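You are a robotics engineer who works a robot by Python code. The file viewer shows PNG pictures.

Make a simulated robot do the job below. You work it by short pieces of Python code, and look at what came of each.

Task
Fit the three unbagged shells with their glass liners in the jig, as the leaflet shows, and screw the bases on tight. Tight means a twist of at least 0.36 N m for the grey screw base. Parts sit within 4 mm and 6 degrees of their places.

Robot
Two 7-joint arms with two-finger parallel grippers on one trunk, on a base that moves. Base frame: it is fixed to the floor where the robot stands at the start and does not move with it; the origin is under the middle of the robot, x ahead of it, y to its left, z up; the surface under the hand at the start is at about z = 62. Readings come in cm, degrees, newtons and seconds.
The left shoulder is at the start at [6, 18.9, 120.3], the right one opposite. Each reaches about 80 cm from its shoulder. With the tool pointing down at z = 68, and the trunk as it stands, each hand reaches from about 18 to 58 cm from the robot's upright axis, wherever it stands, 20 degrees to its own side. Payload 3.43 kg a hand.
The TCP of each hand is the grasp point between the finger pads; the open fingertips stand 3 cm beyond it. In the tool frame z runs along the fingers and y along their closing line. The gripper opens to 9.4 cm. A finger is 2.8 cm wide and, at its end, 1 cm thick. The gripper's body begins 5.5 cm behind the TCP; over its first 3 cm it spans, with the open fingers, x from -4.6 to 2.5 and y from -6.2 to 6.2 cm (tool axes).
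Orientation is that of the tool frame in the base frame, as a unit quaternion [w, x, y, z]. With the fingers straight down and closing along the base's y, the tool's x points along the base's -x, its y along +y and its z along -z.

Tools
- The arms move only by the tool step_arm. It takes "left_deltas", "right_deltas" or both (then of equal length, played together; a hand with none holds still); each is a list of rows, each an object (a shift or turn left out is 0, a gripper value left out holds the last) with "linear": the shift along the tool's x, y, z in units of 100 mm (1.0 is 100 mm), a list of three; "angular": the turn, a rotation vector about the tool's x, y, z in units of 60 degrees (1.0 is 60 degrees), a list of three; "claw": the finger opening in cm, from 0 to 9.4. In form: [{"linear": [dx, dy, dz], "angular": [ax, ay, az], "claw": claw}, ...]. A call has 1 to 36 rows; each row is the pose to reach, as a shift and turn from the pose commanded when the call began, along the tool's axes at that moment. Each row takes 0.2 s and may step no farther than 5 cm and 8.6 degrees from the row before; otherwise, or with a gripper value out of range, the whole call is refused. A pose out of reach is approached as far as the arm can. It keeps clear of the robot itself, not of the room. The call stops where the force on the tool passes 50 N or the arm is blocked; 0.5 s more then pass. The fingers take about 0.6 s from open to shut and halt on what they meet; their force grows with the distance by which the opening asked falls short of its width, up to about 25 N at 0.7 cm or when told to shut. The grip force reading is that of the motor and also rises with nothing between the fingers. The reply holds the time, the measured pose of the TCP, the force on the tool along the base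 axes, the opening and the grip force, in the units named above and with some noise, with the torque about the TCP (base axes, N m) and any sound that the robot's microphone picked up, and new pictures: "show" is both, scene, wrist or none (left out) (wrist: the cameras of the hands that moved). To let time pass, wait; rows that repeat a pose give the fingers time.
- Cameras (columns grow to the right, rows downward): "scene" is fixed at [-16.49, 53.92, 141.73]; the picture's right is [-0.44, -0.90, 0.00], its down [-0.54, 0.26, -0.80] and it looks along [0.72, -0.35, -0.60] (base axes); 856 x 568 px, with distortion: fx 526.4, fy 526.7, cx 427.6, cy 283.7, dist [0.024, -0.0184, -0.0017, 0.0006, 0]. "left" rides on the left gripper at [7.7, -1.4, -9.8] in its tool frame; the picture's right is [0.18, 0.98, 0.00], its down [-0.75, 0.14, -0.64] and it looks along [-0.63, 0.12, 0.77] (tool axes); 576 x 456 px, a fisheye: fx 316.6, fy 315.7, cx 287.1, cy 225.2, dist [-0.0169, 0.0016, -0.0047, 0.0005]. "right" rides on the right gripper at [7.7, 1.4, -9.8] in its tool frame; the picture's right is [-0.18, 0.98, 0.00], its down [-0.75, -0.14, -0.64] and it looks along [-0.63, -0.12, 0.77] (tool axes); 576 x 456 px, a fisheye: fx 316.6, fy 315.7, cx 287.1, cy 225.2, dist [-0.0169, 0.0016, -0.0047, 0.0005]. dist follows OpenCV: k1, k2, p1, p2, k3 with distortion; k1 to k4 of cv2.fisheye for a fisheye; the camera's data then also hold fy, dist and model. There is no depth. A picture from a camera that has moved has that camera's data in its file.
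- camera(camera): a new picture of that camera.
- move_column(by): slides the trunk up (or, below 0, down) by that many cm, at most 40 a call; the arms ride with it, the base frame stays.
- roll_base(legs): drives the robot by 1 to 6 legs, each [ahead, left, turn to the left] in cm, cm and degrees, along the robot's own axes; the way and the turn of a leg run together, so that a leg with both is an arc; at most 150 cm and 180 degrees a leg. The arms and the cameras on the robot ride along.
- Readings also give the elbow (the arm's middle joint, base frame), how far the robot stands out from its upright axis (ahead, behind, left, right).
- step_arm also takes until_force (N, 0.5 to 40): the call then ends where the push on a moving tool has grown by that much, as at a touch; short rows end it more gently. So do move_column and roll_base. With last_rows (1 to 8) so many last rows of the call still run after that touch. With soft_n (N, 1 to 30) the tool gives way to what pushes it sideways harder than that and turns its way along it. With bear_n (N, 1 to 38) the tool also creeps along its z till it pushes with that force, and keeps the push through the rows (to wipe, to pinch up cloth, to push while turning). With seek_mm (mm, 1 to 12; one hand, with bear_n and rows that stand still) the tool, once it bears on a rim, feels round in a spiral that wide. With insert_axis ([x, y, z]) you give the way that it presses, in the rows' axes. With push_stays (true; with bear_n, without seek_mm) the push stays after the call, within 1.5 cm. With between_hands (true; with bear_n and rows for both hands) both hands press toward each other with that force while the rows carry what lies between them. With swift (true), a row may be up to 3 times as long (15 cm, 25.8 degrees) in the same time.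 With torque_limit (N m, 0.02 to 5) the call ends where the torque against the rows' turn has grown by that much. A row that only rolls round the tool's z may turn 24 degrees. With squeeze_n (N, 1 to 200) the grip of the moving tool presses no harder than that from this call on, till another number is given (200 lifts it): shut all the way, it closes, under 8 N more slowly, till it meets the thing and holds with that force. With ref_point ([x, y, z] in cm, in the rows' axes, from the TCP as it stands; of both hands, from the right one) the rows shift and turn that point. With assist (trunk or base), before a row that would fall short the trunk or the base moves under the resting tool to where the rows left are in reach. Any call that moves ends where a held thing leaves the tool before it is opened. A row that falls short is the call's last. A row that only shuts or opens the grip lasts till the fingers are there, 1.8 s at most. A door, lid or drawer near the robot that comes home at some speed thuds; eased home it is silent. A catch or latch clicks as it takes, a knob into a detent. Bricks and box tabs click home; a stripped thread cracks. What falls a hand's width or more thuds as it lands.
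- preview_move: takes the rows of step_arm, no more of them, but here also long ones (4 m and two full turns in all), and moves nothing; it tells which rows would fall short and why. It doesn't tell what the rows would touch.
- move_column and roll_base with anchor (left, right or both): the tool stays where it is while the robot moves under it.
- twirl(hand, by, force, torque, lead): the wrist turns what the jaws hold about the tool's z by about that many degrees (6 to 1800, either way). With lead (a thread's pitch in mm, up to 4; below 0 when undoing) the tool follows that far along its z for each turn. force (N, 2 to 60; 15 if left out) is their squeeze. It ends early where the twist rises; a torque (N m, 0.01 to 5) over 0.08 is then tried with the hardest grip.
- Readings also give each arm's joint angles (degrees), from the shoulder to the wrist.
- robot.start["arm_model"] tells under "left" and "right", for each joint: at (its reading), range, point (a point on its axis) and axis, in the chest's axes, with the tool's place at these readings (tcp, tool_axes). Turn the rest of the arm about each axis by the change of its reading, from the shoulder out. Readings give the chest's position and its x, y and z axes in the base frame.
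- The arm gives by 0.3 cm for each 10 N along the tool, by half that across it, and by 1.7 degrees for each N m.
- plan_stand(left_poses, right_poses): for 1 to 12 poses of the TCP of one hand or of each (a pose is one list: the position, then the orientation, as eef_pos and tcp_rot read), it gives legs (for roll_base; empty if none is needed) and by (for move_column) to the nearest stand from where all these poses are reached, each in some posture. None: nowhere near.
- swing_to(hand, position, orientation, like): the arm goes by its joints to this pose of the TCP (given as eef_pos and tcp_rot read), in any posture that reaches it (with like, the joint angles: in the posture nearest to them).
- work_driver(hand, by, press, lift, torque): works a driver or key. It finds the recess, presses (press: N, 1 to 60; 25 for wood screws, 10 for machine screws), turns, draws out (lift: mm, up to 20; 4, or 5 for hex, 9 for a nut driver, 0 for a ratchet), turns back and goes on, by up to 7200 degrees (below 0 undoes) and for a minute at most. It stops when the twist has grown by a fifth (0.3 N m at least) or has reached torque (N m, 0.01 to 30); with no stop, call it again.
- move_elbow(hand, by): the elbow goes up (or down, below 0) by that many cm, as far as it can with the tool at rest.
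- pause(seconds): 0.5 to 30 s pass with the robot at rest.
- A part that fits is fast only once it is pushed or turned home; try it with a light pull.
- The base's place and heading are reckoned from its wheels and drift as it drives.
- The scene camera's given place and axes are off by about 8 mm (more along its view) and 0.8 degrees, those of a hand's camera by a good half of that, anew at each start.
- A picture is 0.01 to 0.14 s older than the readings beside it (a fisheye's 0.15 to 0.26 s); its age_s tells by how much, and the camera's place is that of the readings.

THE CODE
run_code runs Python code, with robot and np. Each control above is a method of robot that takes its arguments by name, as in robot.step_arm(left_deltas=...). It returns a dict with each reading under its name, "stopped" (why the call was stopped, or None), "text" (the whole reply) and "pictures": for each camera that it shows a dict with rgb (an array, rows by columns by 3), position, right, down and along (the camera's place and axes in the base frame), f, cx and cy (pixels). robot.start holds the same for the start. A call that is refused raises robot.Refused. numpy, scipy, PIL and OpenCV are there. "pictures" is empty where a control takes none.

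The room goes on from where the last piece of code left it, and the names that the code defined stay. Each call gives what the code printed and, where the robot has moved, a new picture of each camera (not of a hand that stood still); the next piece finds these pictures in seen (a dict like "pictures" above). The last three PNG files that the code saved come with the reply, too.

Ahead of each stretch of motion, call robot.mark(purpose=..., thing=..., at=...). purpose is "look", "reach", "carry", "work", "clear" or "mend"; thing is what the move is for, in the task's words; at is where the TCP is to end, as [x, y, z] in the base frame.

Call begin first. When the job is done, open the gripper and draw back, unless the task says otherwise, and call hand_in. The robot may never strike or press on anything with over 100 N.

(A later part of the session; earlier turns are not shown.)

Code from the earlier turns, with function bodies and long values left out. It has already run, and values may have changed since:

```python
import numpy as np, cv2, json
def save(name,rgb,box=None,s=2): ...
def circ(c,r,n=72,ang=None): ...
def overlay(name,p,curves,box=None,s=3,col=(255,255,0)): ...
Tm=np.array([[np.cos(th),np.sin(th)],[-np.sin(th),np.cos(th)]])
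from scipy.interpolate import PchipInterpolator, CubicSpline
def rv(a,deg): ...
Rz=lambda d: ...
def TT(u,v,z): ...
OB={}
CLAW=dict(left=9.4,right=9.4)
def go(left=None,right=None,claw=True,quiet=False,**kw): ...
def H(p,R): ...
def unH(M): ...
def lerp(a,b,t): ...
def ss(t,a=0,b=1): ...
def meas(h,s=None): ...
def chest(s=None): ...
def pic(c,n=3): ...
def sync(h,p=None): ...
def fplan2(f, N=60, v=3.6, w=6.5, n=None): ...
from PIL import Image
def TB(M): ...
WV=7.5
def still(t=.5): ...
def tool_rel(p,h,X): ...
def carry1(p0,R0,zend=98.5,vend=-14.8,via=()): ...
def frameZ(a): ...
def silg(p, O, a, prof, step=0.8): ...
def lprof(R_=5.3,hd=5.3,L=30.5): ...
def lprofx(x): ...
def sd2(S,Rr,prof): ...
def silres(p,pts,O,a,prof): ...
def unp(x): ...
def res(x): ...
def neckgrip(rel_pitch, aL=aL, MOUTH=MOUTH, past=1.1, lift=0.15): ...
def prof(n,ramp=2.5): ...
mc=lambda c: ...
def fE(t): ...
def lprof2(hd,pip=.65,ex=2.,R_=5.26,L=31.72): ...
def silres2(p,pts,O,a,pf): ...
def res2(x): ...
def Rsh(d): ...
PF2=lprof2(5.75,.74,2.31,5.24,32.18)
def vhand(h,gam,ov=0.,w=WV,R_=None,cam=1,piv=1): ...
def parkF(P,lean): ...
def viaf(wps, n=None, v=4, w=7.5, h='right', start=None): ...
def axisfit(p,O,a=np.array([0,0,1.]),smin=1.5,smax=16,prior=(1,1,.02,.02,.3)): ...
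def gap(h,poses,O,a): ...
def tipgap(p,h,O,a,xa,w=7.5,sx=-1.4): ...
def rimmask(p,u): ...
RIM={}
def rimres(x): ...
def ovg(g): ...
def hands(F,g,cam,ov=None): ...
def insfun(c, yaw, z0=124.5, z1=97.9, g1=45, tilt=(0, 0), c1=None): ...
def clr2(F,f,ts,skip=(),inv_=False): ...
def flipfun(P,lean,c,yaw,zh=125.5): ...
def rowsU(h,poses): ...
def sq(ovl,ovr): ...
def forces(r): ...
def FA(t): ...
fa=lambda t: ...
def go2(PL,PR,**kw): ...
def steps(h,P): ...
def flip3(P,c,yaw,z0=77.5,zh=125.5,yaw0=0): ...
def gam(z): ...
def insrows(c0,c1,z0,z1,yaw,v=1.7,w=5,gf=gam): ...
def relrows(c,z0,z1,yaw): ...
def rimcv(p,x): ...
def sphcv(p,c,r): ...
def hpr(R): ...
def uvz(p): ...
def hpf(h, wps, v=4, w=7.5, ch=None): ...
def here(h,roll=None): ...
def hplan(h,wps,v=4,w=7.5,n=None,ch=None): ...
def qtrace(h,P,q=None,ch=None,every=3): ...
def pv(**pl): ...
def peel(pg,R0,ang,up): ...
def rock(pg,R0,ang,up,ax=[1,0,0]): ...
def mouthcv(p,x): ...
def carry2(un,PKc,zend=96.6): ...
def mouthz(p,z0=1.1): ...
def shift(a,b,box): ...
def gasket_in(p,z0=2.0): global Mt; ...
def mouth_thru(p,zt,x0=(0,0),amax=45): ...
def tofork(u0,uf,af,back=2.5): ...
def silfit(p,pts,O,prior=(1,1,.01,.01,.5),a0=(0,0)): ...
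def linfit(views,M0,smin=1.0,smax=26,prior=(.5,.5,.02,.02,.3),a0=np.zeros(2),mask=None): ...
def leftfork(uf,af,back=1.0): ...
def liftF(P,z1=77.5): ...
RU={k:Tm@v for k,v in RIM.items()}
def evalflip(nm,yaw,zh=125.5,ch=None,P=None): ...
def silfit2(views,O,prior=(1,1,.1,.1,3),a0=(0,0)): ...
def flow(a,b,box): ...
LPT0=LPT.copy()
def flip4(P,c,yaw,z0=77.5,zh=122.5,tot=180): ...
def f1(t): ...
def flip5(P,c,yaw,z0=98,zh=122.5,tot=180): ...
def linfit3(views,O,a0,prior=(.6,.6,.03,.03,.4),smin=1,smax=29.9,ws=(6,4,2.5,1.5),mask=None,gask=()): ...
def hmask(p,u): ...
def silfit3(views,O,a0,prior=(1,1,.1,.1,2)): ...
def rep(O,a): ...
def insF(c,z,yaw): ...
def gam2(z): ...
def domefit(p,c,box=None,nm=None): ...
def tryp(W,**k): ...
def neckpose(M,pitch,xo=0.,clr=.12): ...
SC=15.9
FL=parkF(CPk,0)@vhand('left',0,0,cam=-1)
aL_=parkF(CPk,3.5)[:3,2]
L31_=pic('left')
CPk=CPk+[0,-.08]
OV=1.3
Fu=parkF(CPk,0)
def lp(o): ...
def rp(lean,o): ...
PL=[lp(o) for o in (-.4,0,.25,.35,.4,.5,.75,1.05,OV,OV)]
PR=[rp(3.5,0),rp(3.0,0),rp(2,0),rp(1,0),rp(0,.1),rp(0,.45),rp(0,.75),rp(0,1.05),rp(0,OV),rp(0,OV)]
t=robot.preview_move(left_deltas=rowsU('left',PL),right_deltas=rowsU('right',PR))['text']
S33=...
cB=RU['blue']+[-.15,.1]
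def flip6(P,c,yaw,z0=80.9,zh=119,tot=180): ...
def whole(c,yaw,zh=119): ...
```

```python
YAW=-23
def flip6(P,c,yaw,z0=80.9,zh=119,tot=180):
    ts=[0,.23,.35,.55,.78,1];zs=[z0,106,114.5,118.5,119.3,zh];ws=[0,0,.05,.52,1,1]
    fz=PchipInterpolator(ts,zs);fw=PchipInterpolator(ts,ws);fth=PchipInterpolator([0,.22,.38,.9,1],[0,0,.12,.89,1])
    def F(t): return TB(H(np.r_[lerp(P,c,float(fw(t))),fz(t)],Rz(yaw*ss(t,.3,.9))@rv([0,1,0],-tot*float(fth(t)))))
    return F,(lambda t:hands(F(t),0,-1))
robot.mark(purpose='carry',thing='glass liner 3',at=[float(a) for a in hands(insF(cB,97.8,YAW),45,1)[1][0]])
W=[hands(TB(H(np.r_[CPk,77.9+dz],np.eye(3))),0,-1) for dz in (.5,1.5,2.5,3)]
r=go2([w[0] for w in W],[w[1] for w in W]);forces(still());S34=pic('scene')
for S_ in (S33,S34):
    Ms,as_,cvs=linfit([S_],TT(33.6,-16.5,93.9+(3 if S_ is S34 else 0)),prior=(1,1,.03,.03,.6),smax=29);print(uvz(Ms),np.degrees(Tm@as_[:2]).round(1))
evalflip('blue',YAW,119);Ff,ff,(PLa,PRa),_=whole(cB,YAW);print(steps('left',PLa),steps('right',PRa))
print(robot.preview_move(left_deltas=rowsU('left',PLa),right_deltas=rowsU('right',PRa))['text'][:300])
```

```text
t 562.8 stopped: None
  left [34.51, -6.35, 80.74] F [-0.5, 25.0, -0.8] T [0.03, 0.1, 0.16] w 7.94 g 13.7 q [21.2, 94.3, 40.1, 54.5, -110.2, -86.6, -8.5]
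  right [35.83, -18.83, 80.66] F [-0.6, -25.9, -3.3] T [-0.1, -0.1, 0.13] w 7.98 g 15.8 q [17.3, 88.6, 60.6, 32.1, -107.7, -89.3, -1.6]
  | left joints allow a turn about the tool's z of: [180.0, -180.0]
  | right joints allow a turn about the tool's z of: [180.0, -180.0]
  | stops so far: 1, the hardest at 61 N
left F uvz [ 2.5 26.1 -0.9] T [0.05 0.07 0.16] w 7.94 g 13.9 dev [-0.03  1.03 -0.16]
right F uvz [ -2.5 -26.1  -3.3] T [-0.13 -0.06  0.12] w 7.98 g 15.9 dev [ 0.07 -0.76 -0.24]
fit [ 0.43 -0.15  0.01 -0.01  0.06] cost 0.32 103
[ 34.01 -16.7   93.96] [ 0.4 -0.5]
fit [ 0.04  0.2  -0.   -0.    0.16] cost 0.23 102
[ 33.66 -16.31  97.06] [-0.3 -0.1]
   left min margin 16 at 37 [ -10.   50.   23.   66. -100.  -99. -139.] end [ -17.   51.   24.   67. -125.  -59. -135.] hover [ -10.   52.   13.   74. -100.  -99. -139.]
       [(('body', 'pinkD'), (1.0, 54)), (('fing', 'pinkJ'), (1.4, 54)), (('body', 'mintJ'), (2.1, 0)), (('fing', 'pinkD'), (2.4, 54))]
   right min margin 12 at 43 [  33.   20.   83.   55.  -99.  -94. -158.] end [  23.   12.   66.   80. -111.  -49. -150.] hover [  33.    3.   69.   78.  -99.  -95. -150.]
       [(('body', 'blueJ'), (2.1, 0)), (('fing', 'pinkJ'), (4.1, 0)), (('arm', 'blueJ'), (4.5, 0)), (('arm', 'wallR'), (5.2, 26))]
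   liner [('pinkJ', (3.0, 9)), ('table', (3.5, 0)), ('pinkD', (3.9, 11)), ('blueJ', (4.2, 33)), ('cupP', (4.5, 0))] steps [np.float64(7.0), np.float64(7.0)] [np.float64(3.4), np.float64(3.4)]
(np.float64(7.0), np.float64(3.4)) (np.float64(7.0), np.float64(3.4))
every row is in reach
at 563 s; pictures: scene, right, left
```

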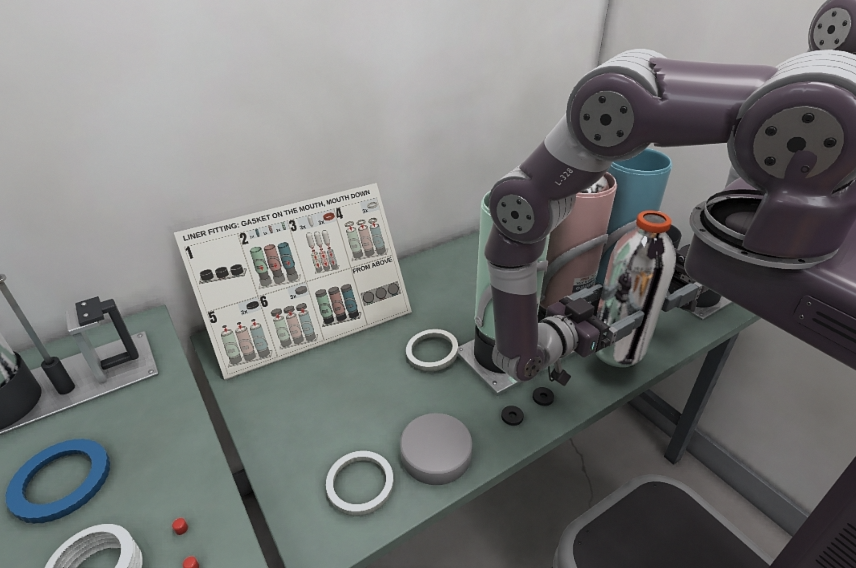

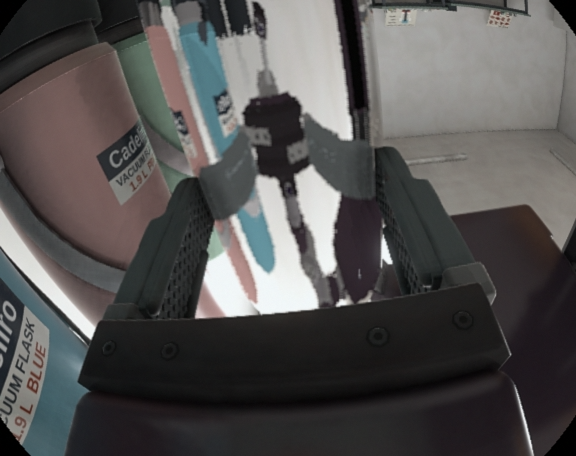

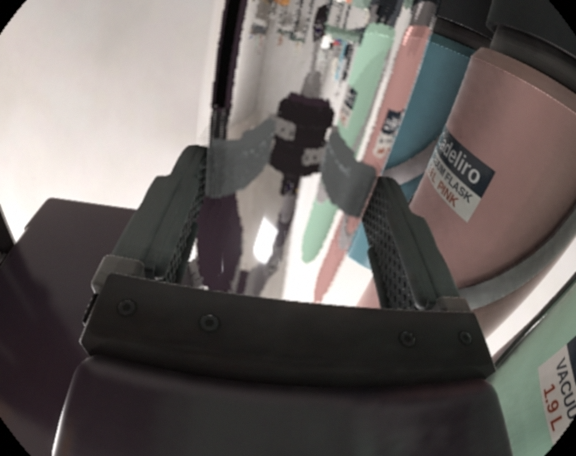

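```python
r=go2(PLa,PRa);forces(still());print(chest()[0]);R78=pic('right');L33_=pic('left');S35=pic('scene',5)
Cc=(meas('left')[0]+meas('right')[0])/2;a0=np.array([0,0,-1.]);O0=Cc-a0*SC;print('cradle',uvz(Cc),'rim',RU['blue'].round(2))
overlay('a.png',S35,[silg(S35,O0,a0,PF2,.4)[0],circ(O0+a0*32.4,2.58,36),circ(np.r_[RIM['blue'],98.2],5.68,60)],box=(560,0,740,200),s=5)
im=[]
for p in (L33_,R78):
    overlay('b.png',p,[silg(p,O0,a0,PF2,.5)[0]],(120,0,460,340),2.6);im.append(np.array(Image.open('b.png')))
save('b.png',np.hstack(im),None,1)
```

```text
t 570.9 stopped: None
  left [53.69, -18.99, 118.95] F [8.5, 24.3, -4.4] T [0.2, -0.16, -0.05] w 7.86 g 13.9 q [-8.7, 41.3, 53.5, 36.6, -99.5, -100.0, -132.3]
  right [50.02, -31.12, 118.93] F [-8.4, -26.2, -0.4] T [0.08, 0.05, 0.11] w 7.93 g 15.0 q [34.8, -3.2, 96.1, 51.4, -99.5, -97.1, -144.9]
  | left joints allow a turn about the tool's z of: [40.0, -310.0]
  | right joints allow a turn about the tool's z of: [330.0, -30.0]
  | stops so far: 1, the hardest at 61 N
left F uvz [11.5 24.4 -4.3] T [ 0.14 -0.16 -0.03] w 7.86 g 13.6 dev [ 0.39  1.05 -0.04]
right F uvz [-11.4 -24.6  -0.4] T [0.09 0.05 0.21] w 7.93 g 15.0 dev [-0.21 -0.78 -0.05]
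[  6.82014279 -16.23913617 127.25      ]
cradle [ 48.83 -30.05 118.95] rim [ 48.9  -30.29]
at 571 s; pictures: scene, right, left, a.png, b.png
```

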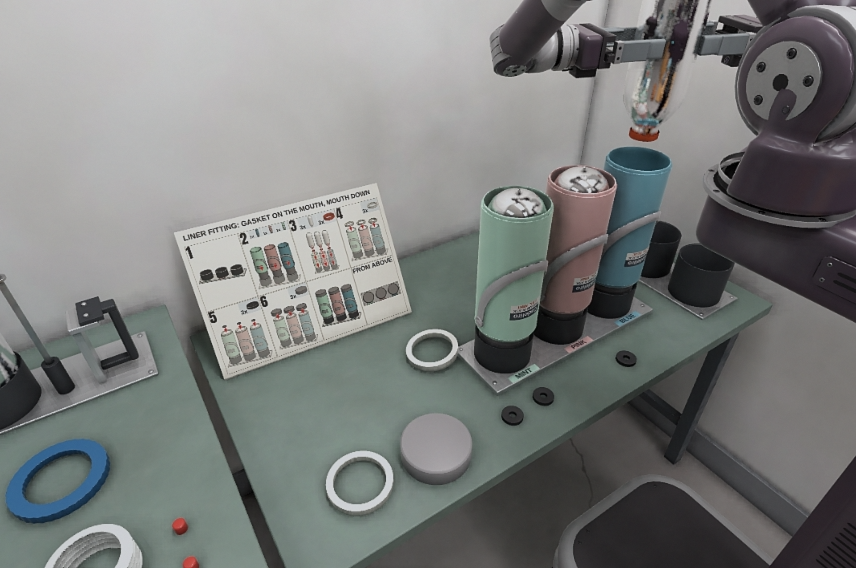

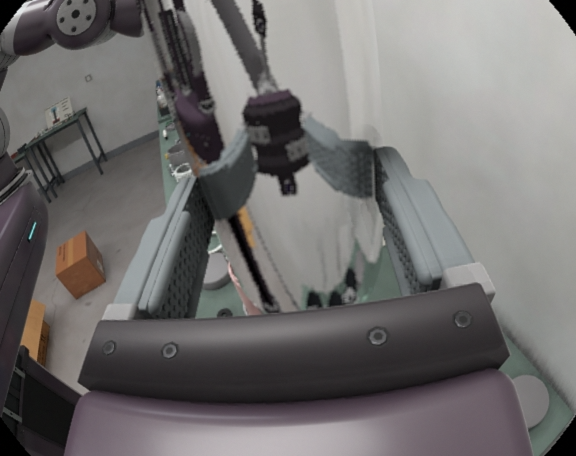

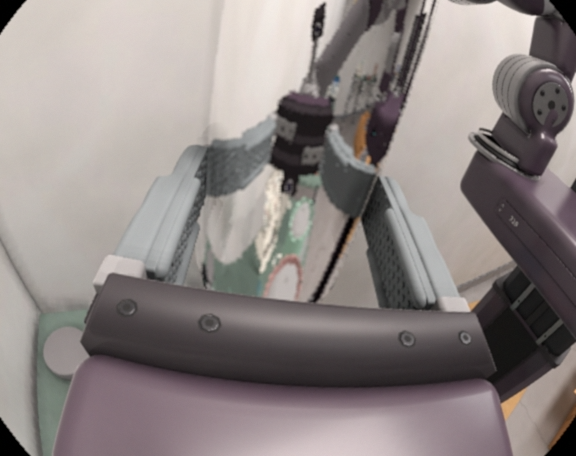

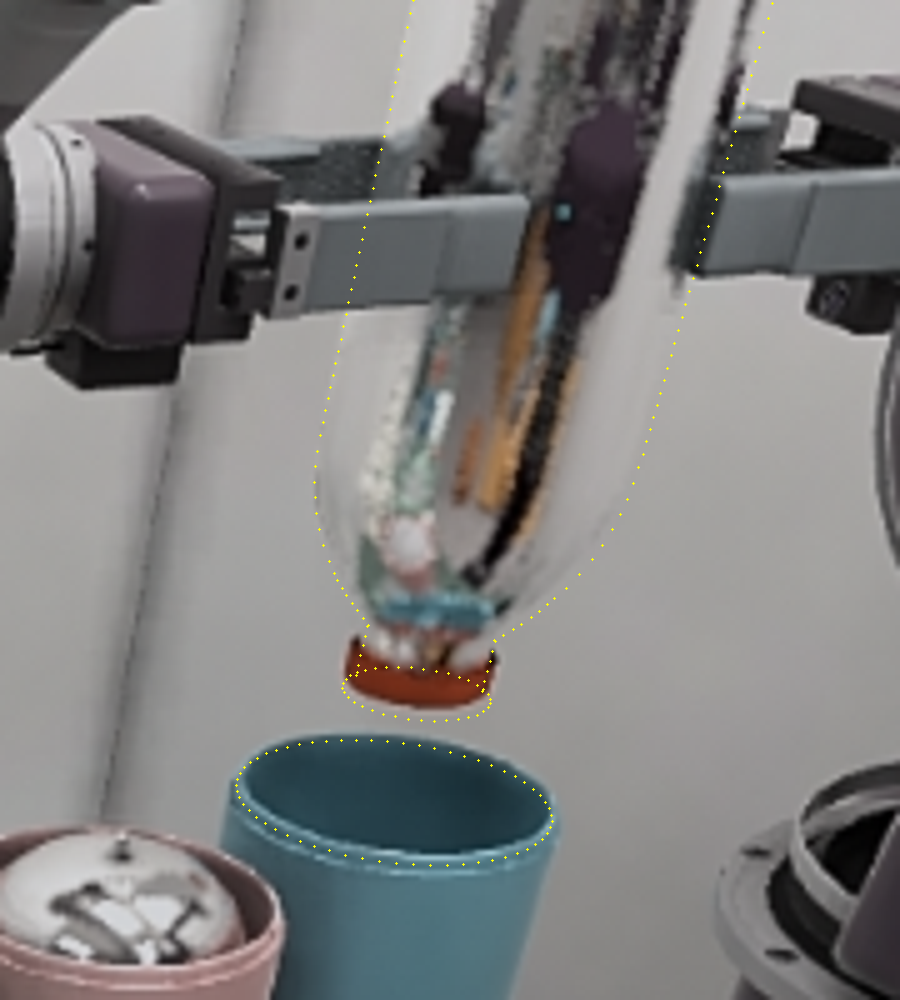

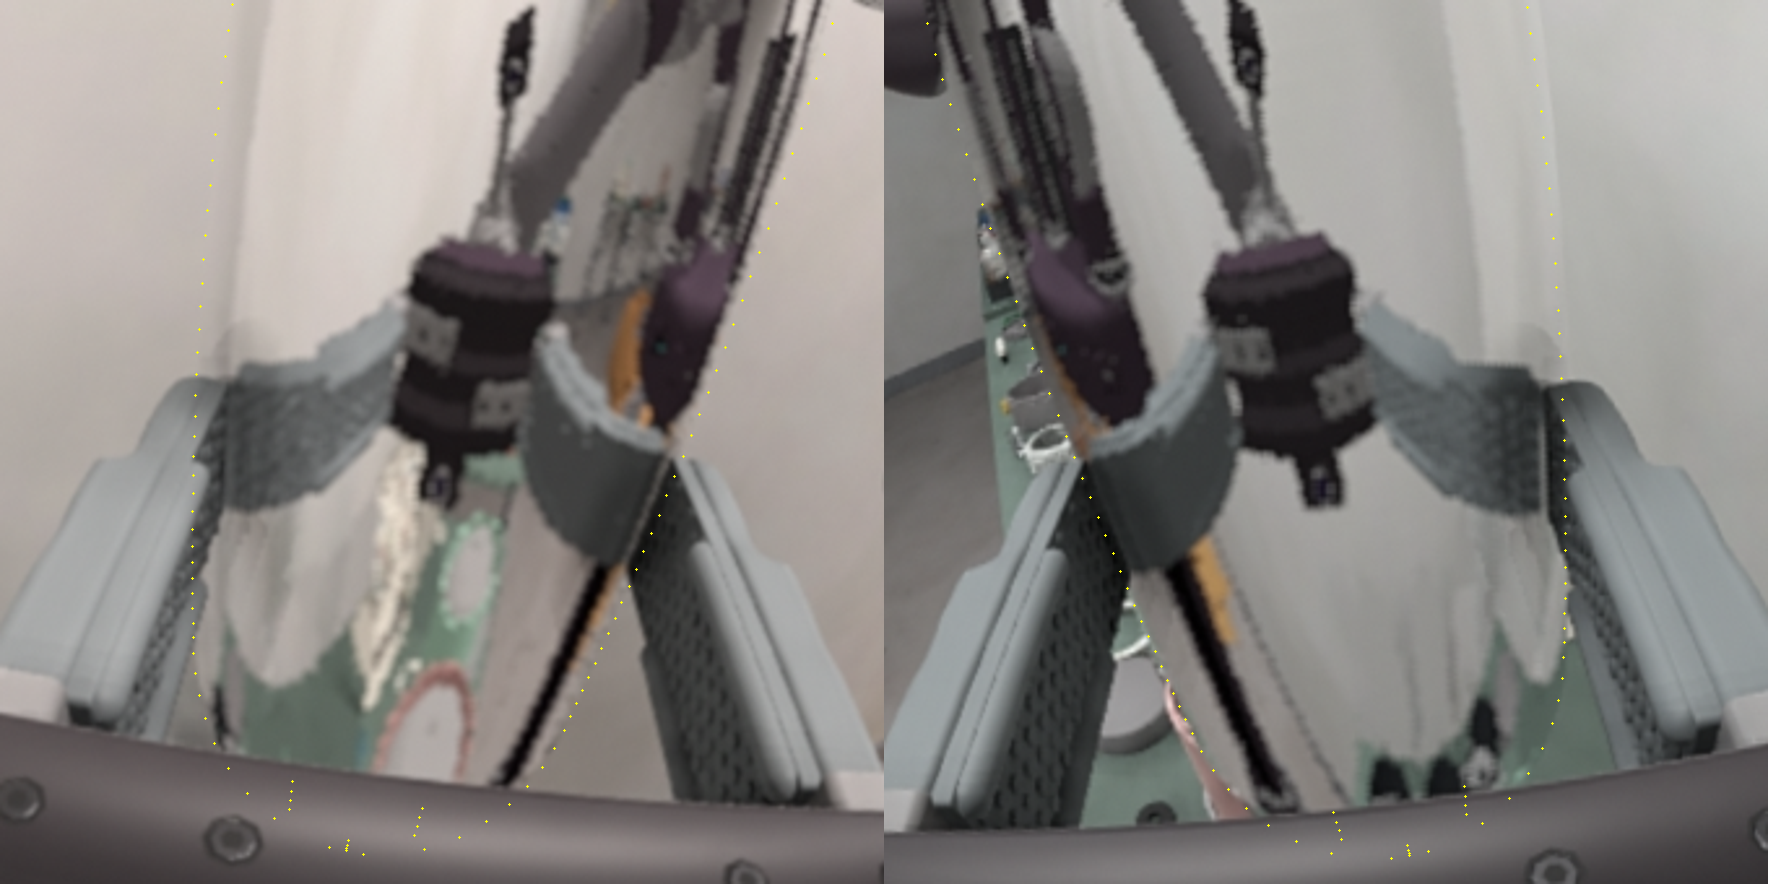

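```python
cB2=cB+[.05,-.2]
PLa,PRa=insrows(cB,cB2,119,107.4,YAW,gf=gam2)
def finish(c,yaw):
    a,b=insrows(c,c,107.4,98.6,yaw,w=5,gf=gam2);n=36-len(a)-3
    W=[hands(insF(c,z,yaw),45,1,ov) for z,ov in [(98.3,.95),(98.0,.72),(97.9,.58)]+[(97.9,o) for o in np.linspace(.55,0.0,n)]]
    return a+[w[0] for w in W],b+[w[1] for w in W]
PLb,PRb=finish(cB2,YAW)
t=robot.preview_move(left_deltas=rowsU('left',PLa+PLb[:16]),right_deltas=rowsU('right',PRa+PRb[:16]))['text'];print(t[:300],len(PLa))
if t.startswith('every'):
    r=go2(PLa,PRa);forces(still());print(chest()[0]);S36=pic('scene',5);save('a.png',S36['rgb'],(560,20,740,220),5)
```

```text
every row is in reach 9
t 573.5 stopped: None
  left [53.7, -19.27, 107.31] F [8.3, 24.5, -3.1] T [0.06, -0.05, -0.05] w 7.85 g 12.7 q [-8.8, 64.6, 46.9, 25.9, -100.2, -99.1, -138.3]
  right [50.12, -31.28, 107.33] F [-7.7, -24.3, -0.3] T [0.05, 0.01, 0.11] w 7.94 g 14.8 q [34.9, 26.6, 93.2, 35.6, -100.8, -95.2, -156.0]
  | left joints allow a turn about the tool's z of: [40.0, -320.0]
  | right joints allow a turn about the tool's z of: [350.0, -10.0]
  | stops so far: 1, the hardest at 61 N
left F uvz [11.1 23.6 -3.1] T [ 0.04 -0.08 -0.06] w 7.85 g 12.9 dev [ 0.31  0.95 -0.1 ]
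right F uvz [-10.9 -23.5  -1. ] T [0.02 0.03 0.09] w 7.94 g 14.7 dev [-0.23 -0.76 -0.07]
[  6.86046761 -16.2584729  127.25      ]
at 574 s; pictures: scene, right, left, a.png
```

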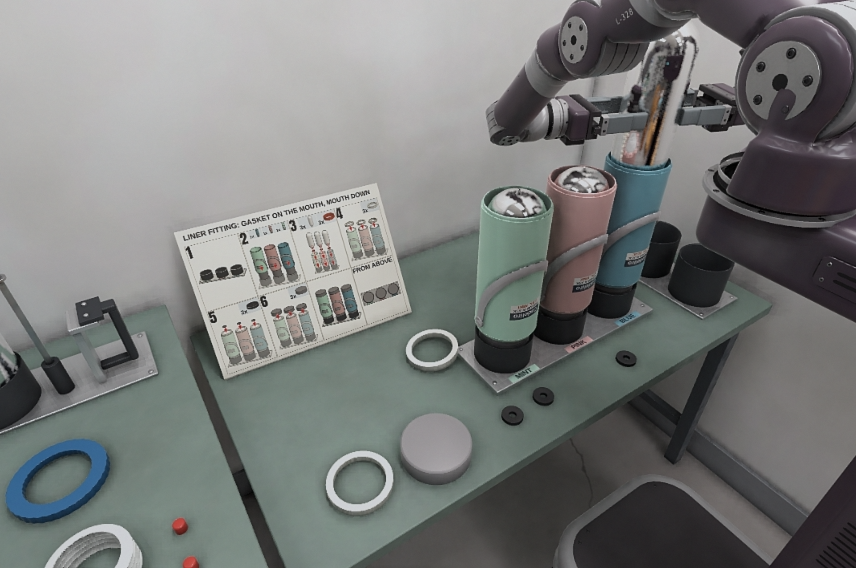

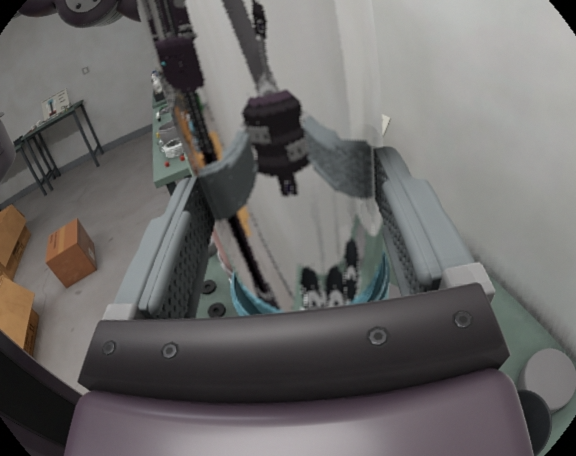

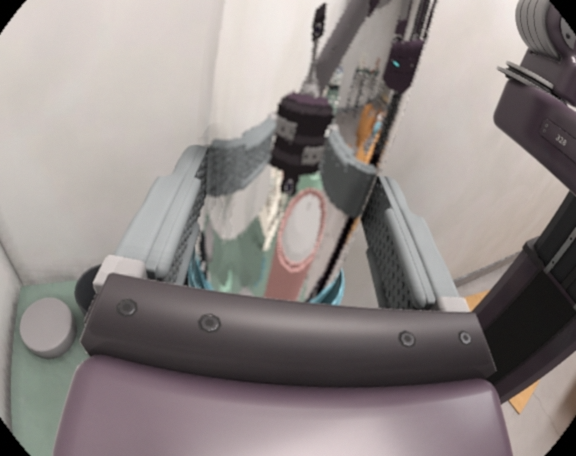

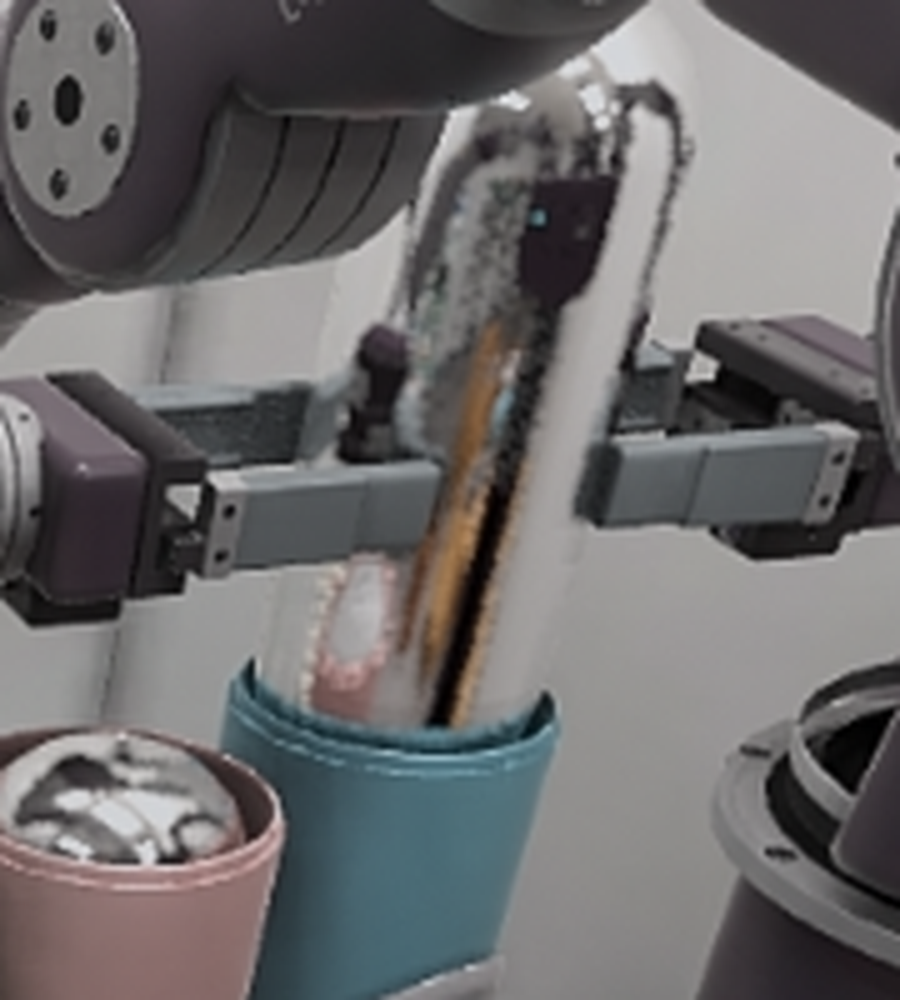

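```python
print(steps('left',PLb),len(PLb))
r=go2(PLb,PRb);forces(still());R79=pic('right');L34_=pic('left');S37=pic('scene',5)
domefit(L34_,RIM['blue'],(170,10,420,250),'b.png');domefit(R79,RIM['blue'],(160,10,410,250),'c.png')
```

```text
(np.float64(4.7), np.float64(0.6)) 36
t 578.6 stopped: stopped in row 22 (right hand): the held thing left the tool; the commanded pose is now the measured one
  left [53.81, -19.05, 100.38] F [0.0, 1.6, 0.5] T [0.03, 0.02, -0.04] w 7.5 g 0.6 q [-15.8, 46.3, 54.8, 34.2, -128.6, -64.0, -128.9]
  right [50.02, -31.43, 100.38] F [-0.1, 0.6, 0.2] T [0.01, 0.05, 0.03] w 7.47 g 0.4 q [25.0, 5.3, 95.5, 49.2, -118.0, -53.4, -141.7]
  | left joints allow a turn about the tool's z of: [50.0, -310.0]
  | right joints allow a turn about the tool's z of: [340.0, -30.0]
  | stops so far: 1, the hardest at 61 N
  | stopped in row 22 (right hand): the held thing left the tool; the commanded pose is now the measured one
left F uvz [-0.1  0.8  0.4] T [ 0.01  0.02 -0.04] w 7.5 g 0.0 dev [ 0.42  1.16 -7.01]
right F uvz [-0.1 -0.2 -0. ] T [0.03 0.02 0.  ] w 7.47 g 0.1 dev [-0.34 -0.9  -7.01]
rim [ 48.46 -30.32  97.93] dome off [ 0.   -0.05] apex over rim 2.24
rim [ 48.83 -30.09  97.96] dome off [-0.17  0.21] apex over rim 1.71
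at 579 s; pictures: scene, right, left, b.png, c.png
```

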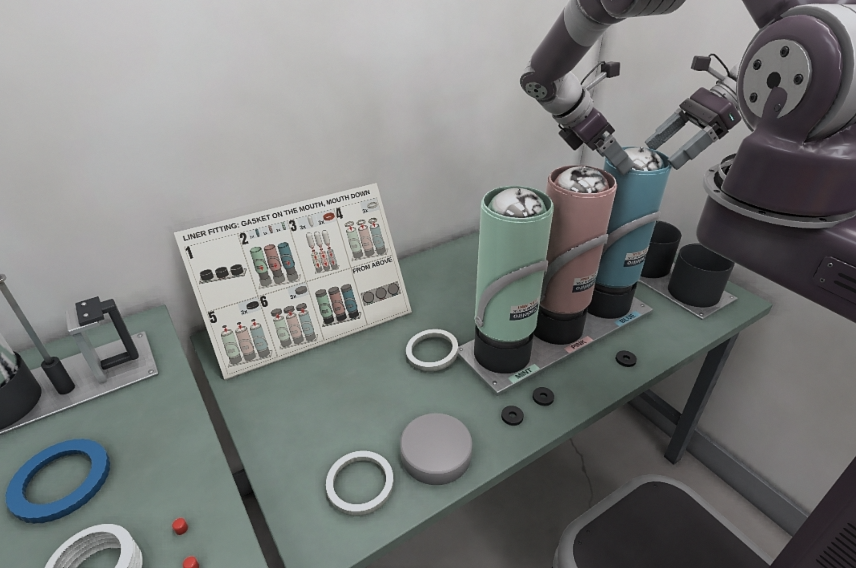

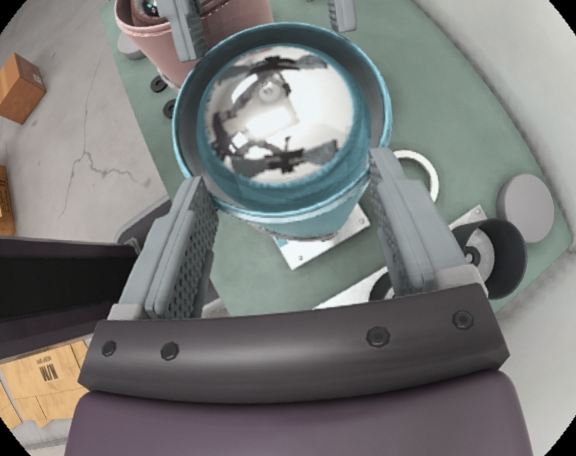

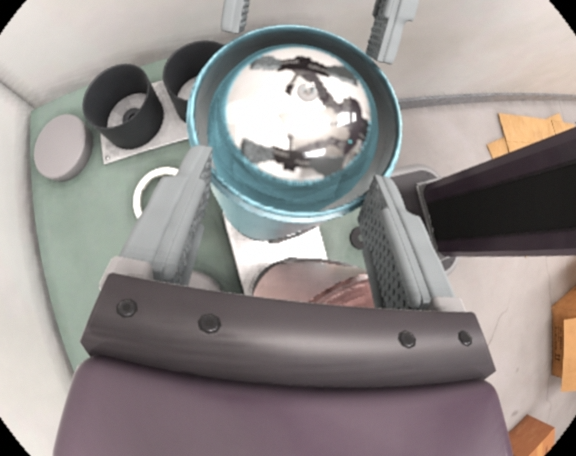

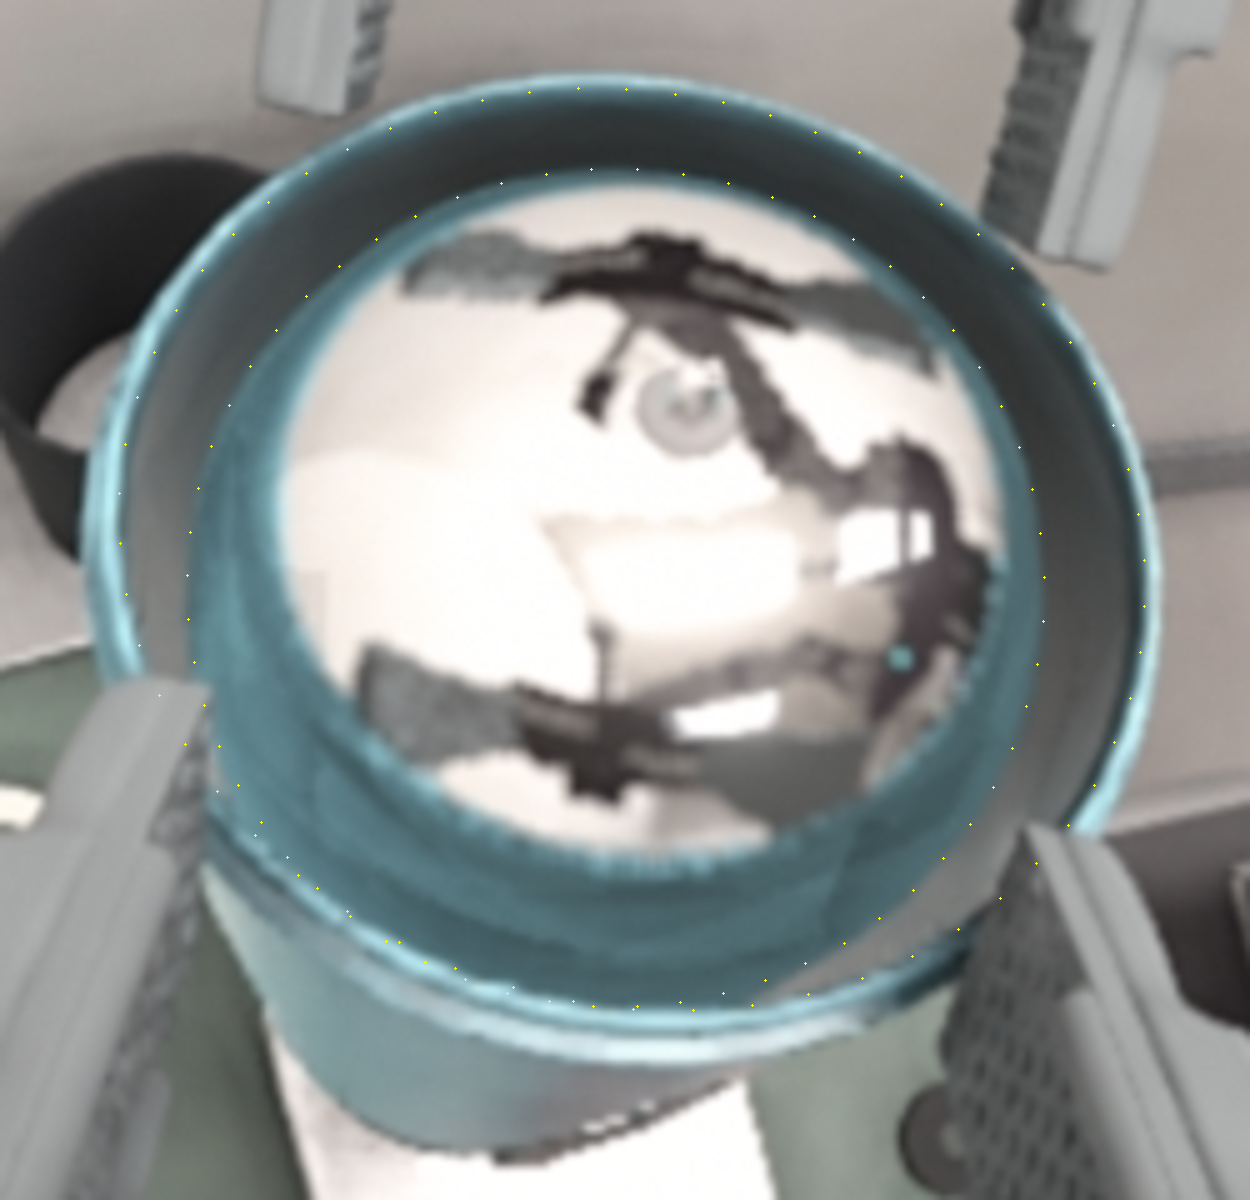

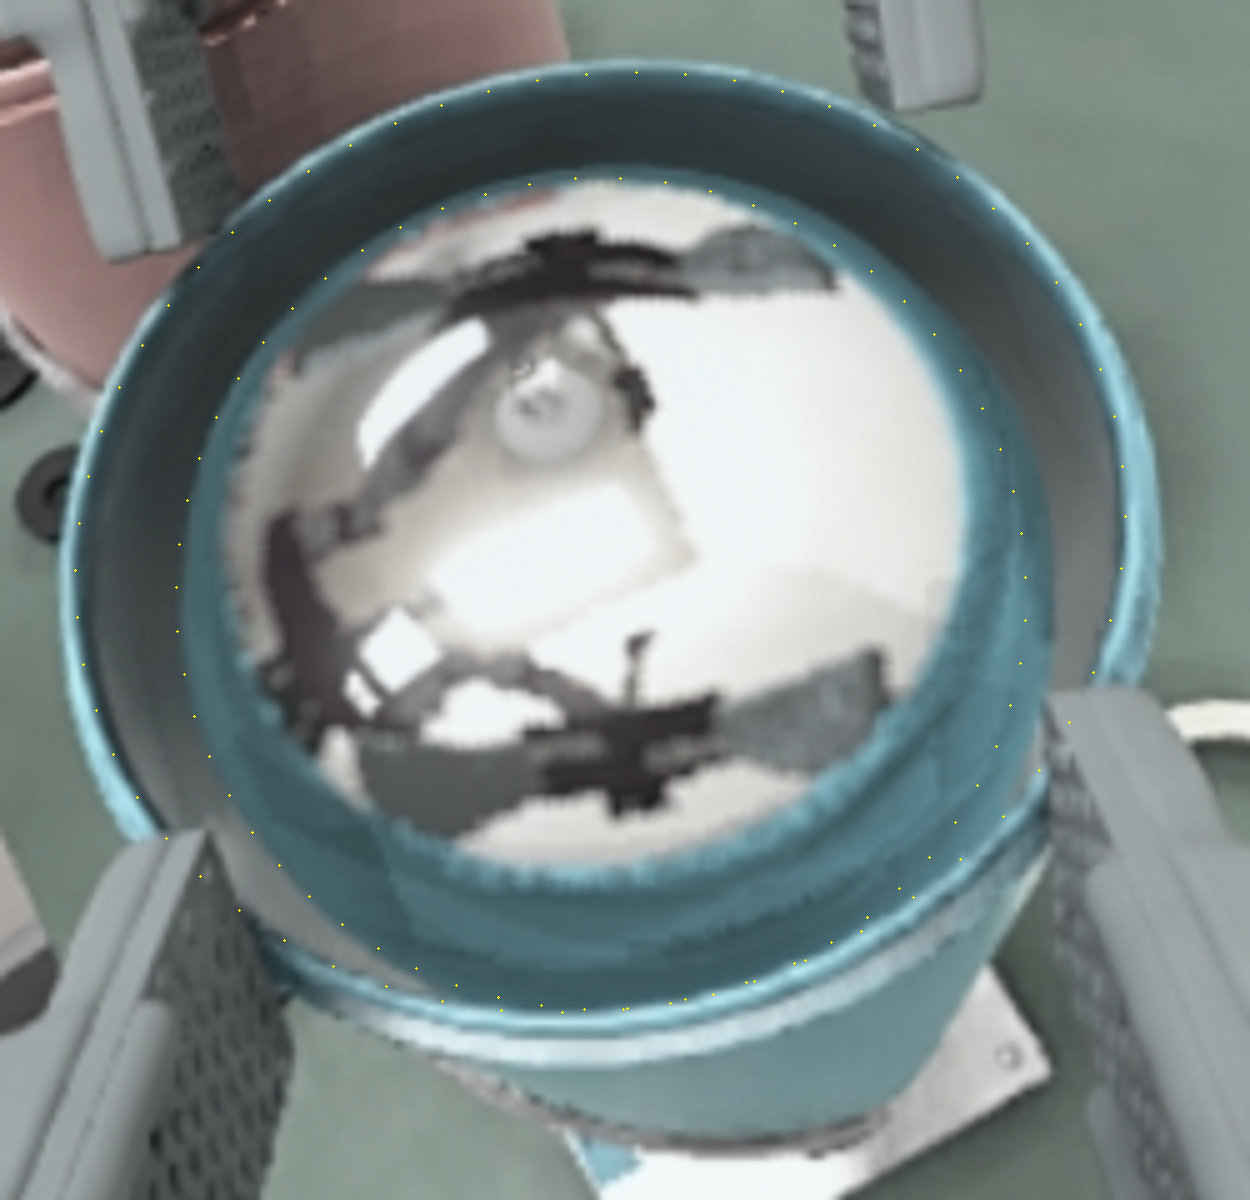

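```python
import inspect
print(OB)
sync('left');sync('right');CLAW['left']=CLAW['right']=7.5
ps=pic('scene');pl_=pic('left');pr_=pic('right')
save('s.png',ps['rgb'],s=2);save('l.png',pl_['rgb'],s=2);save('r.png',pr_['rgb'],s=2)
```

```text
{'cupM': [(np.float64(48.447003554145304), np.float64(5.140743339670651), 5.75, 62.6, 70)], 'cupP': [(np.float64(50.1287858588792), np.float64(-9.800179089654861), 5.75, 62.6, 70)], 'cupB': [(np.float64(51.81246589598149), np.float64(-24.65461676504525), 5.75, 62.6, 70)], 'baseL': [(np.float64(33.552149204587316), np.float64(27.971766047920234), 6.15, 62.6, 65.8)], 'baseM': [(np.float64(65.87700769445526), np.float64(-9.790486837926025), 6.15, 62.6, 65.8)], 'baseR': [(np.float64(86.5884274489242), np.float64(-40.26496250283029), 6.15, 62.6, 65.8)], 'rack1': [(np.float64(46.1), np.float64(-46.63), 5.9, 62.6, 71)], 'rack2': [(np.float64(59.36), np.float64(-45.0), 5.9, 62.6, 71)], 'rack3': [(np.float64(72.87), np.float64(-43.52), 5.9, 62.6, 71)], 'pinkJ': [(np.float64(50.1287858588792), np.float64(-9.800179089654861), 6.2, 70, 98), (np.float64(50.1287858588792), np.float64(-9.800179089654861), 6.9, 73, 88)], 'blueJ': [(np.float64(51.81246589598149), np.float64(-24.65461676504525), 6.2, 70, 98.2), (np.float64(51.81246589598149), np.float64(-24.65461676504525), 6.9, 73, 88)], 'ringM': [(np.float64(56.25618777012585), np.float64(17.744202637174403), 5.6, 62, 63.8)], 'mintJ': [(np.float64(48.447003554145304), np.float64(5.140743339670651), 6.2, 70, 98.2), (np.float64(48.447003554145304), np.float64(5.140743339670651), 6.9, 73, 88)], 'pinkD': [(np.float64(50.277530684692536), np.float64(-9.50987776797274), 4, 98, 99.2), (np.float64(50.277530684692536), np.float64(-9.50987776797274), 2, 98, 100.8)], 'mintD': [(np.float64(48.50354749177022), np.float64(5.465750870177301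), 4, 98, 99.2), (np.float64(48.50354749177022), np.float64(5.465750870177301), 2, 98, 100.8)]}
at 579 s; pictures: s.png, l.png, r.png
```

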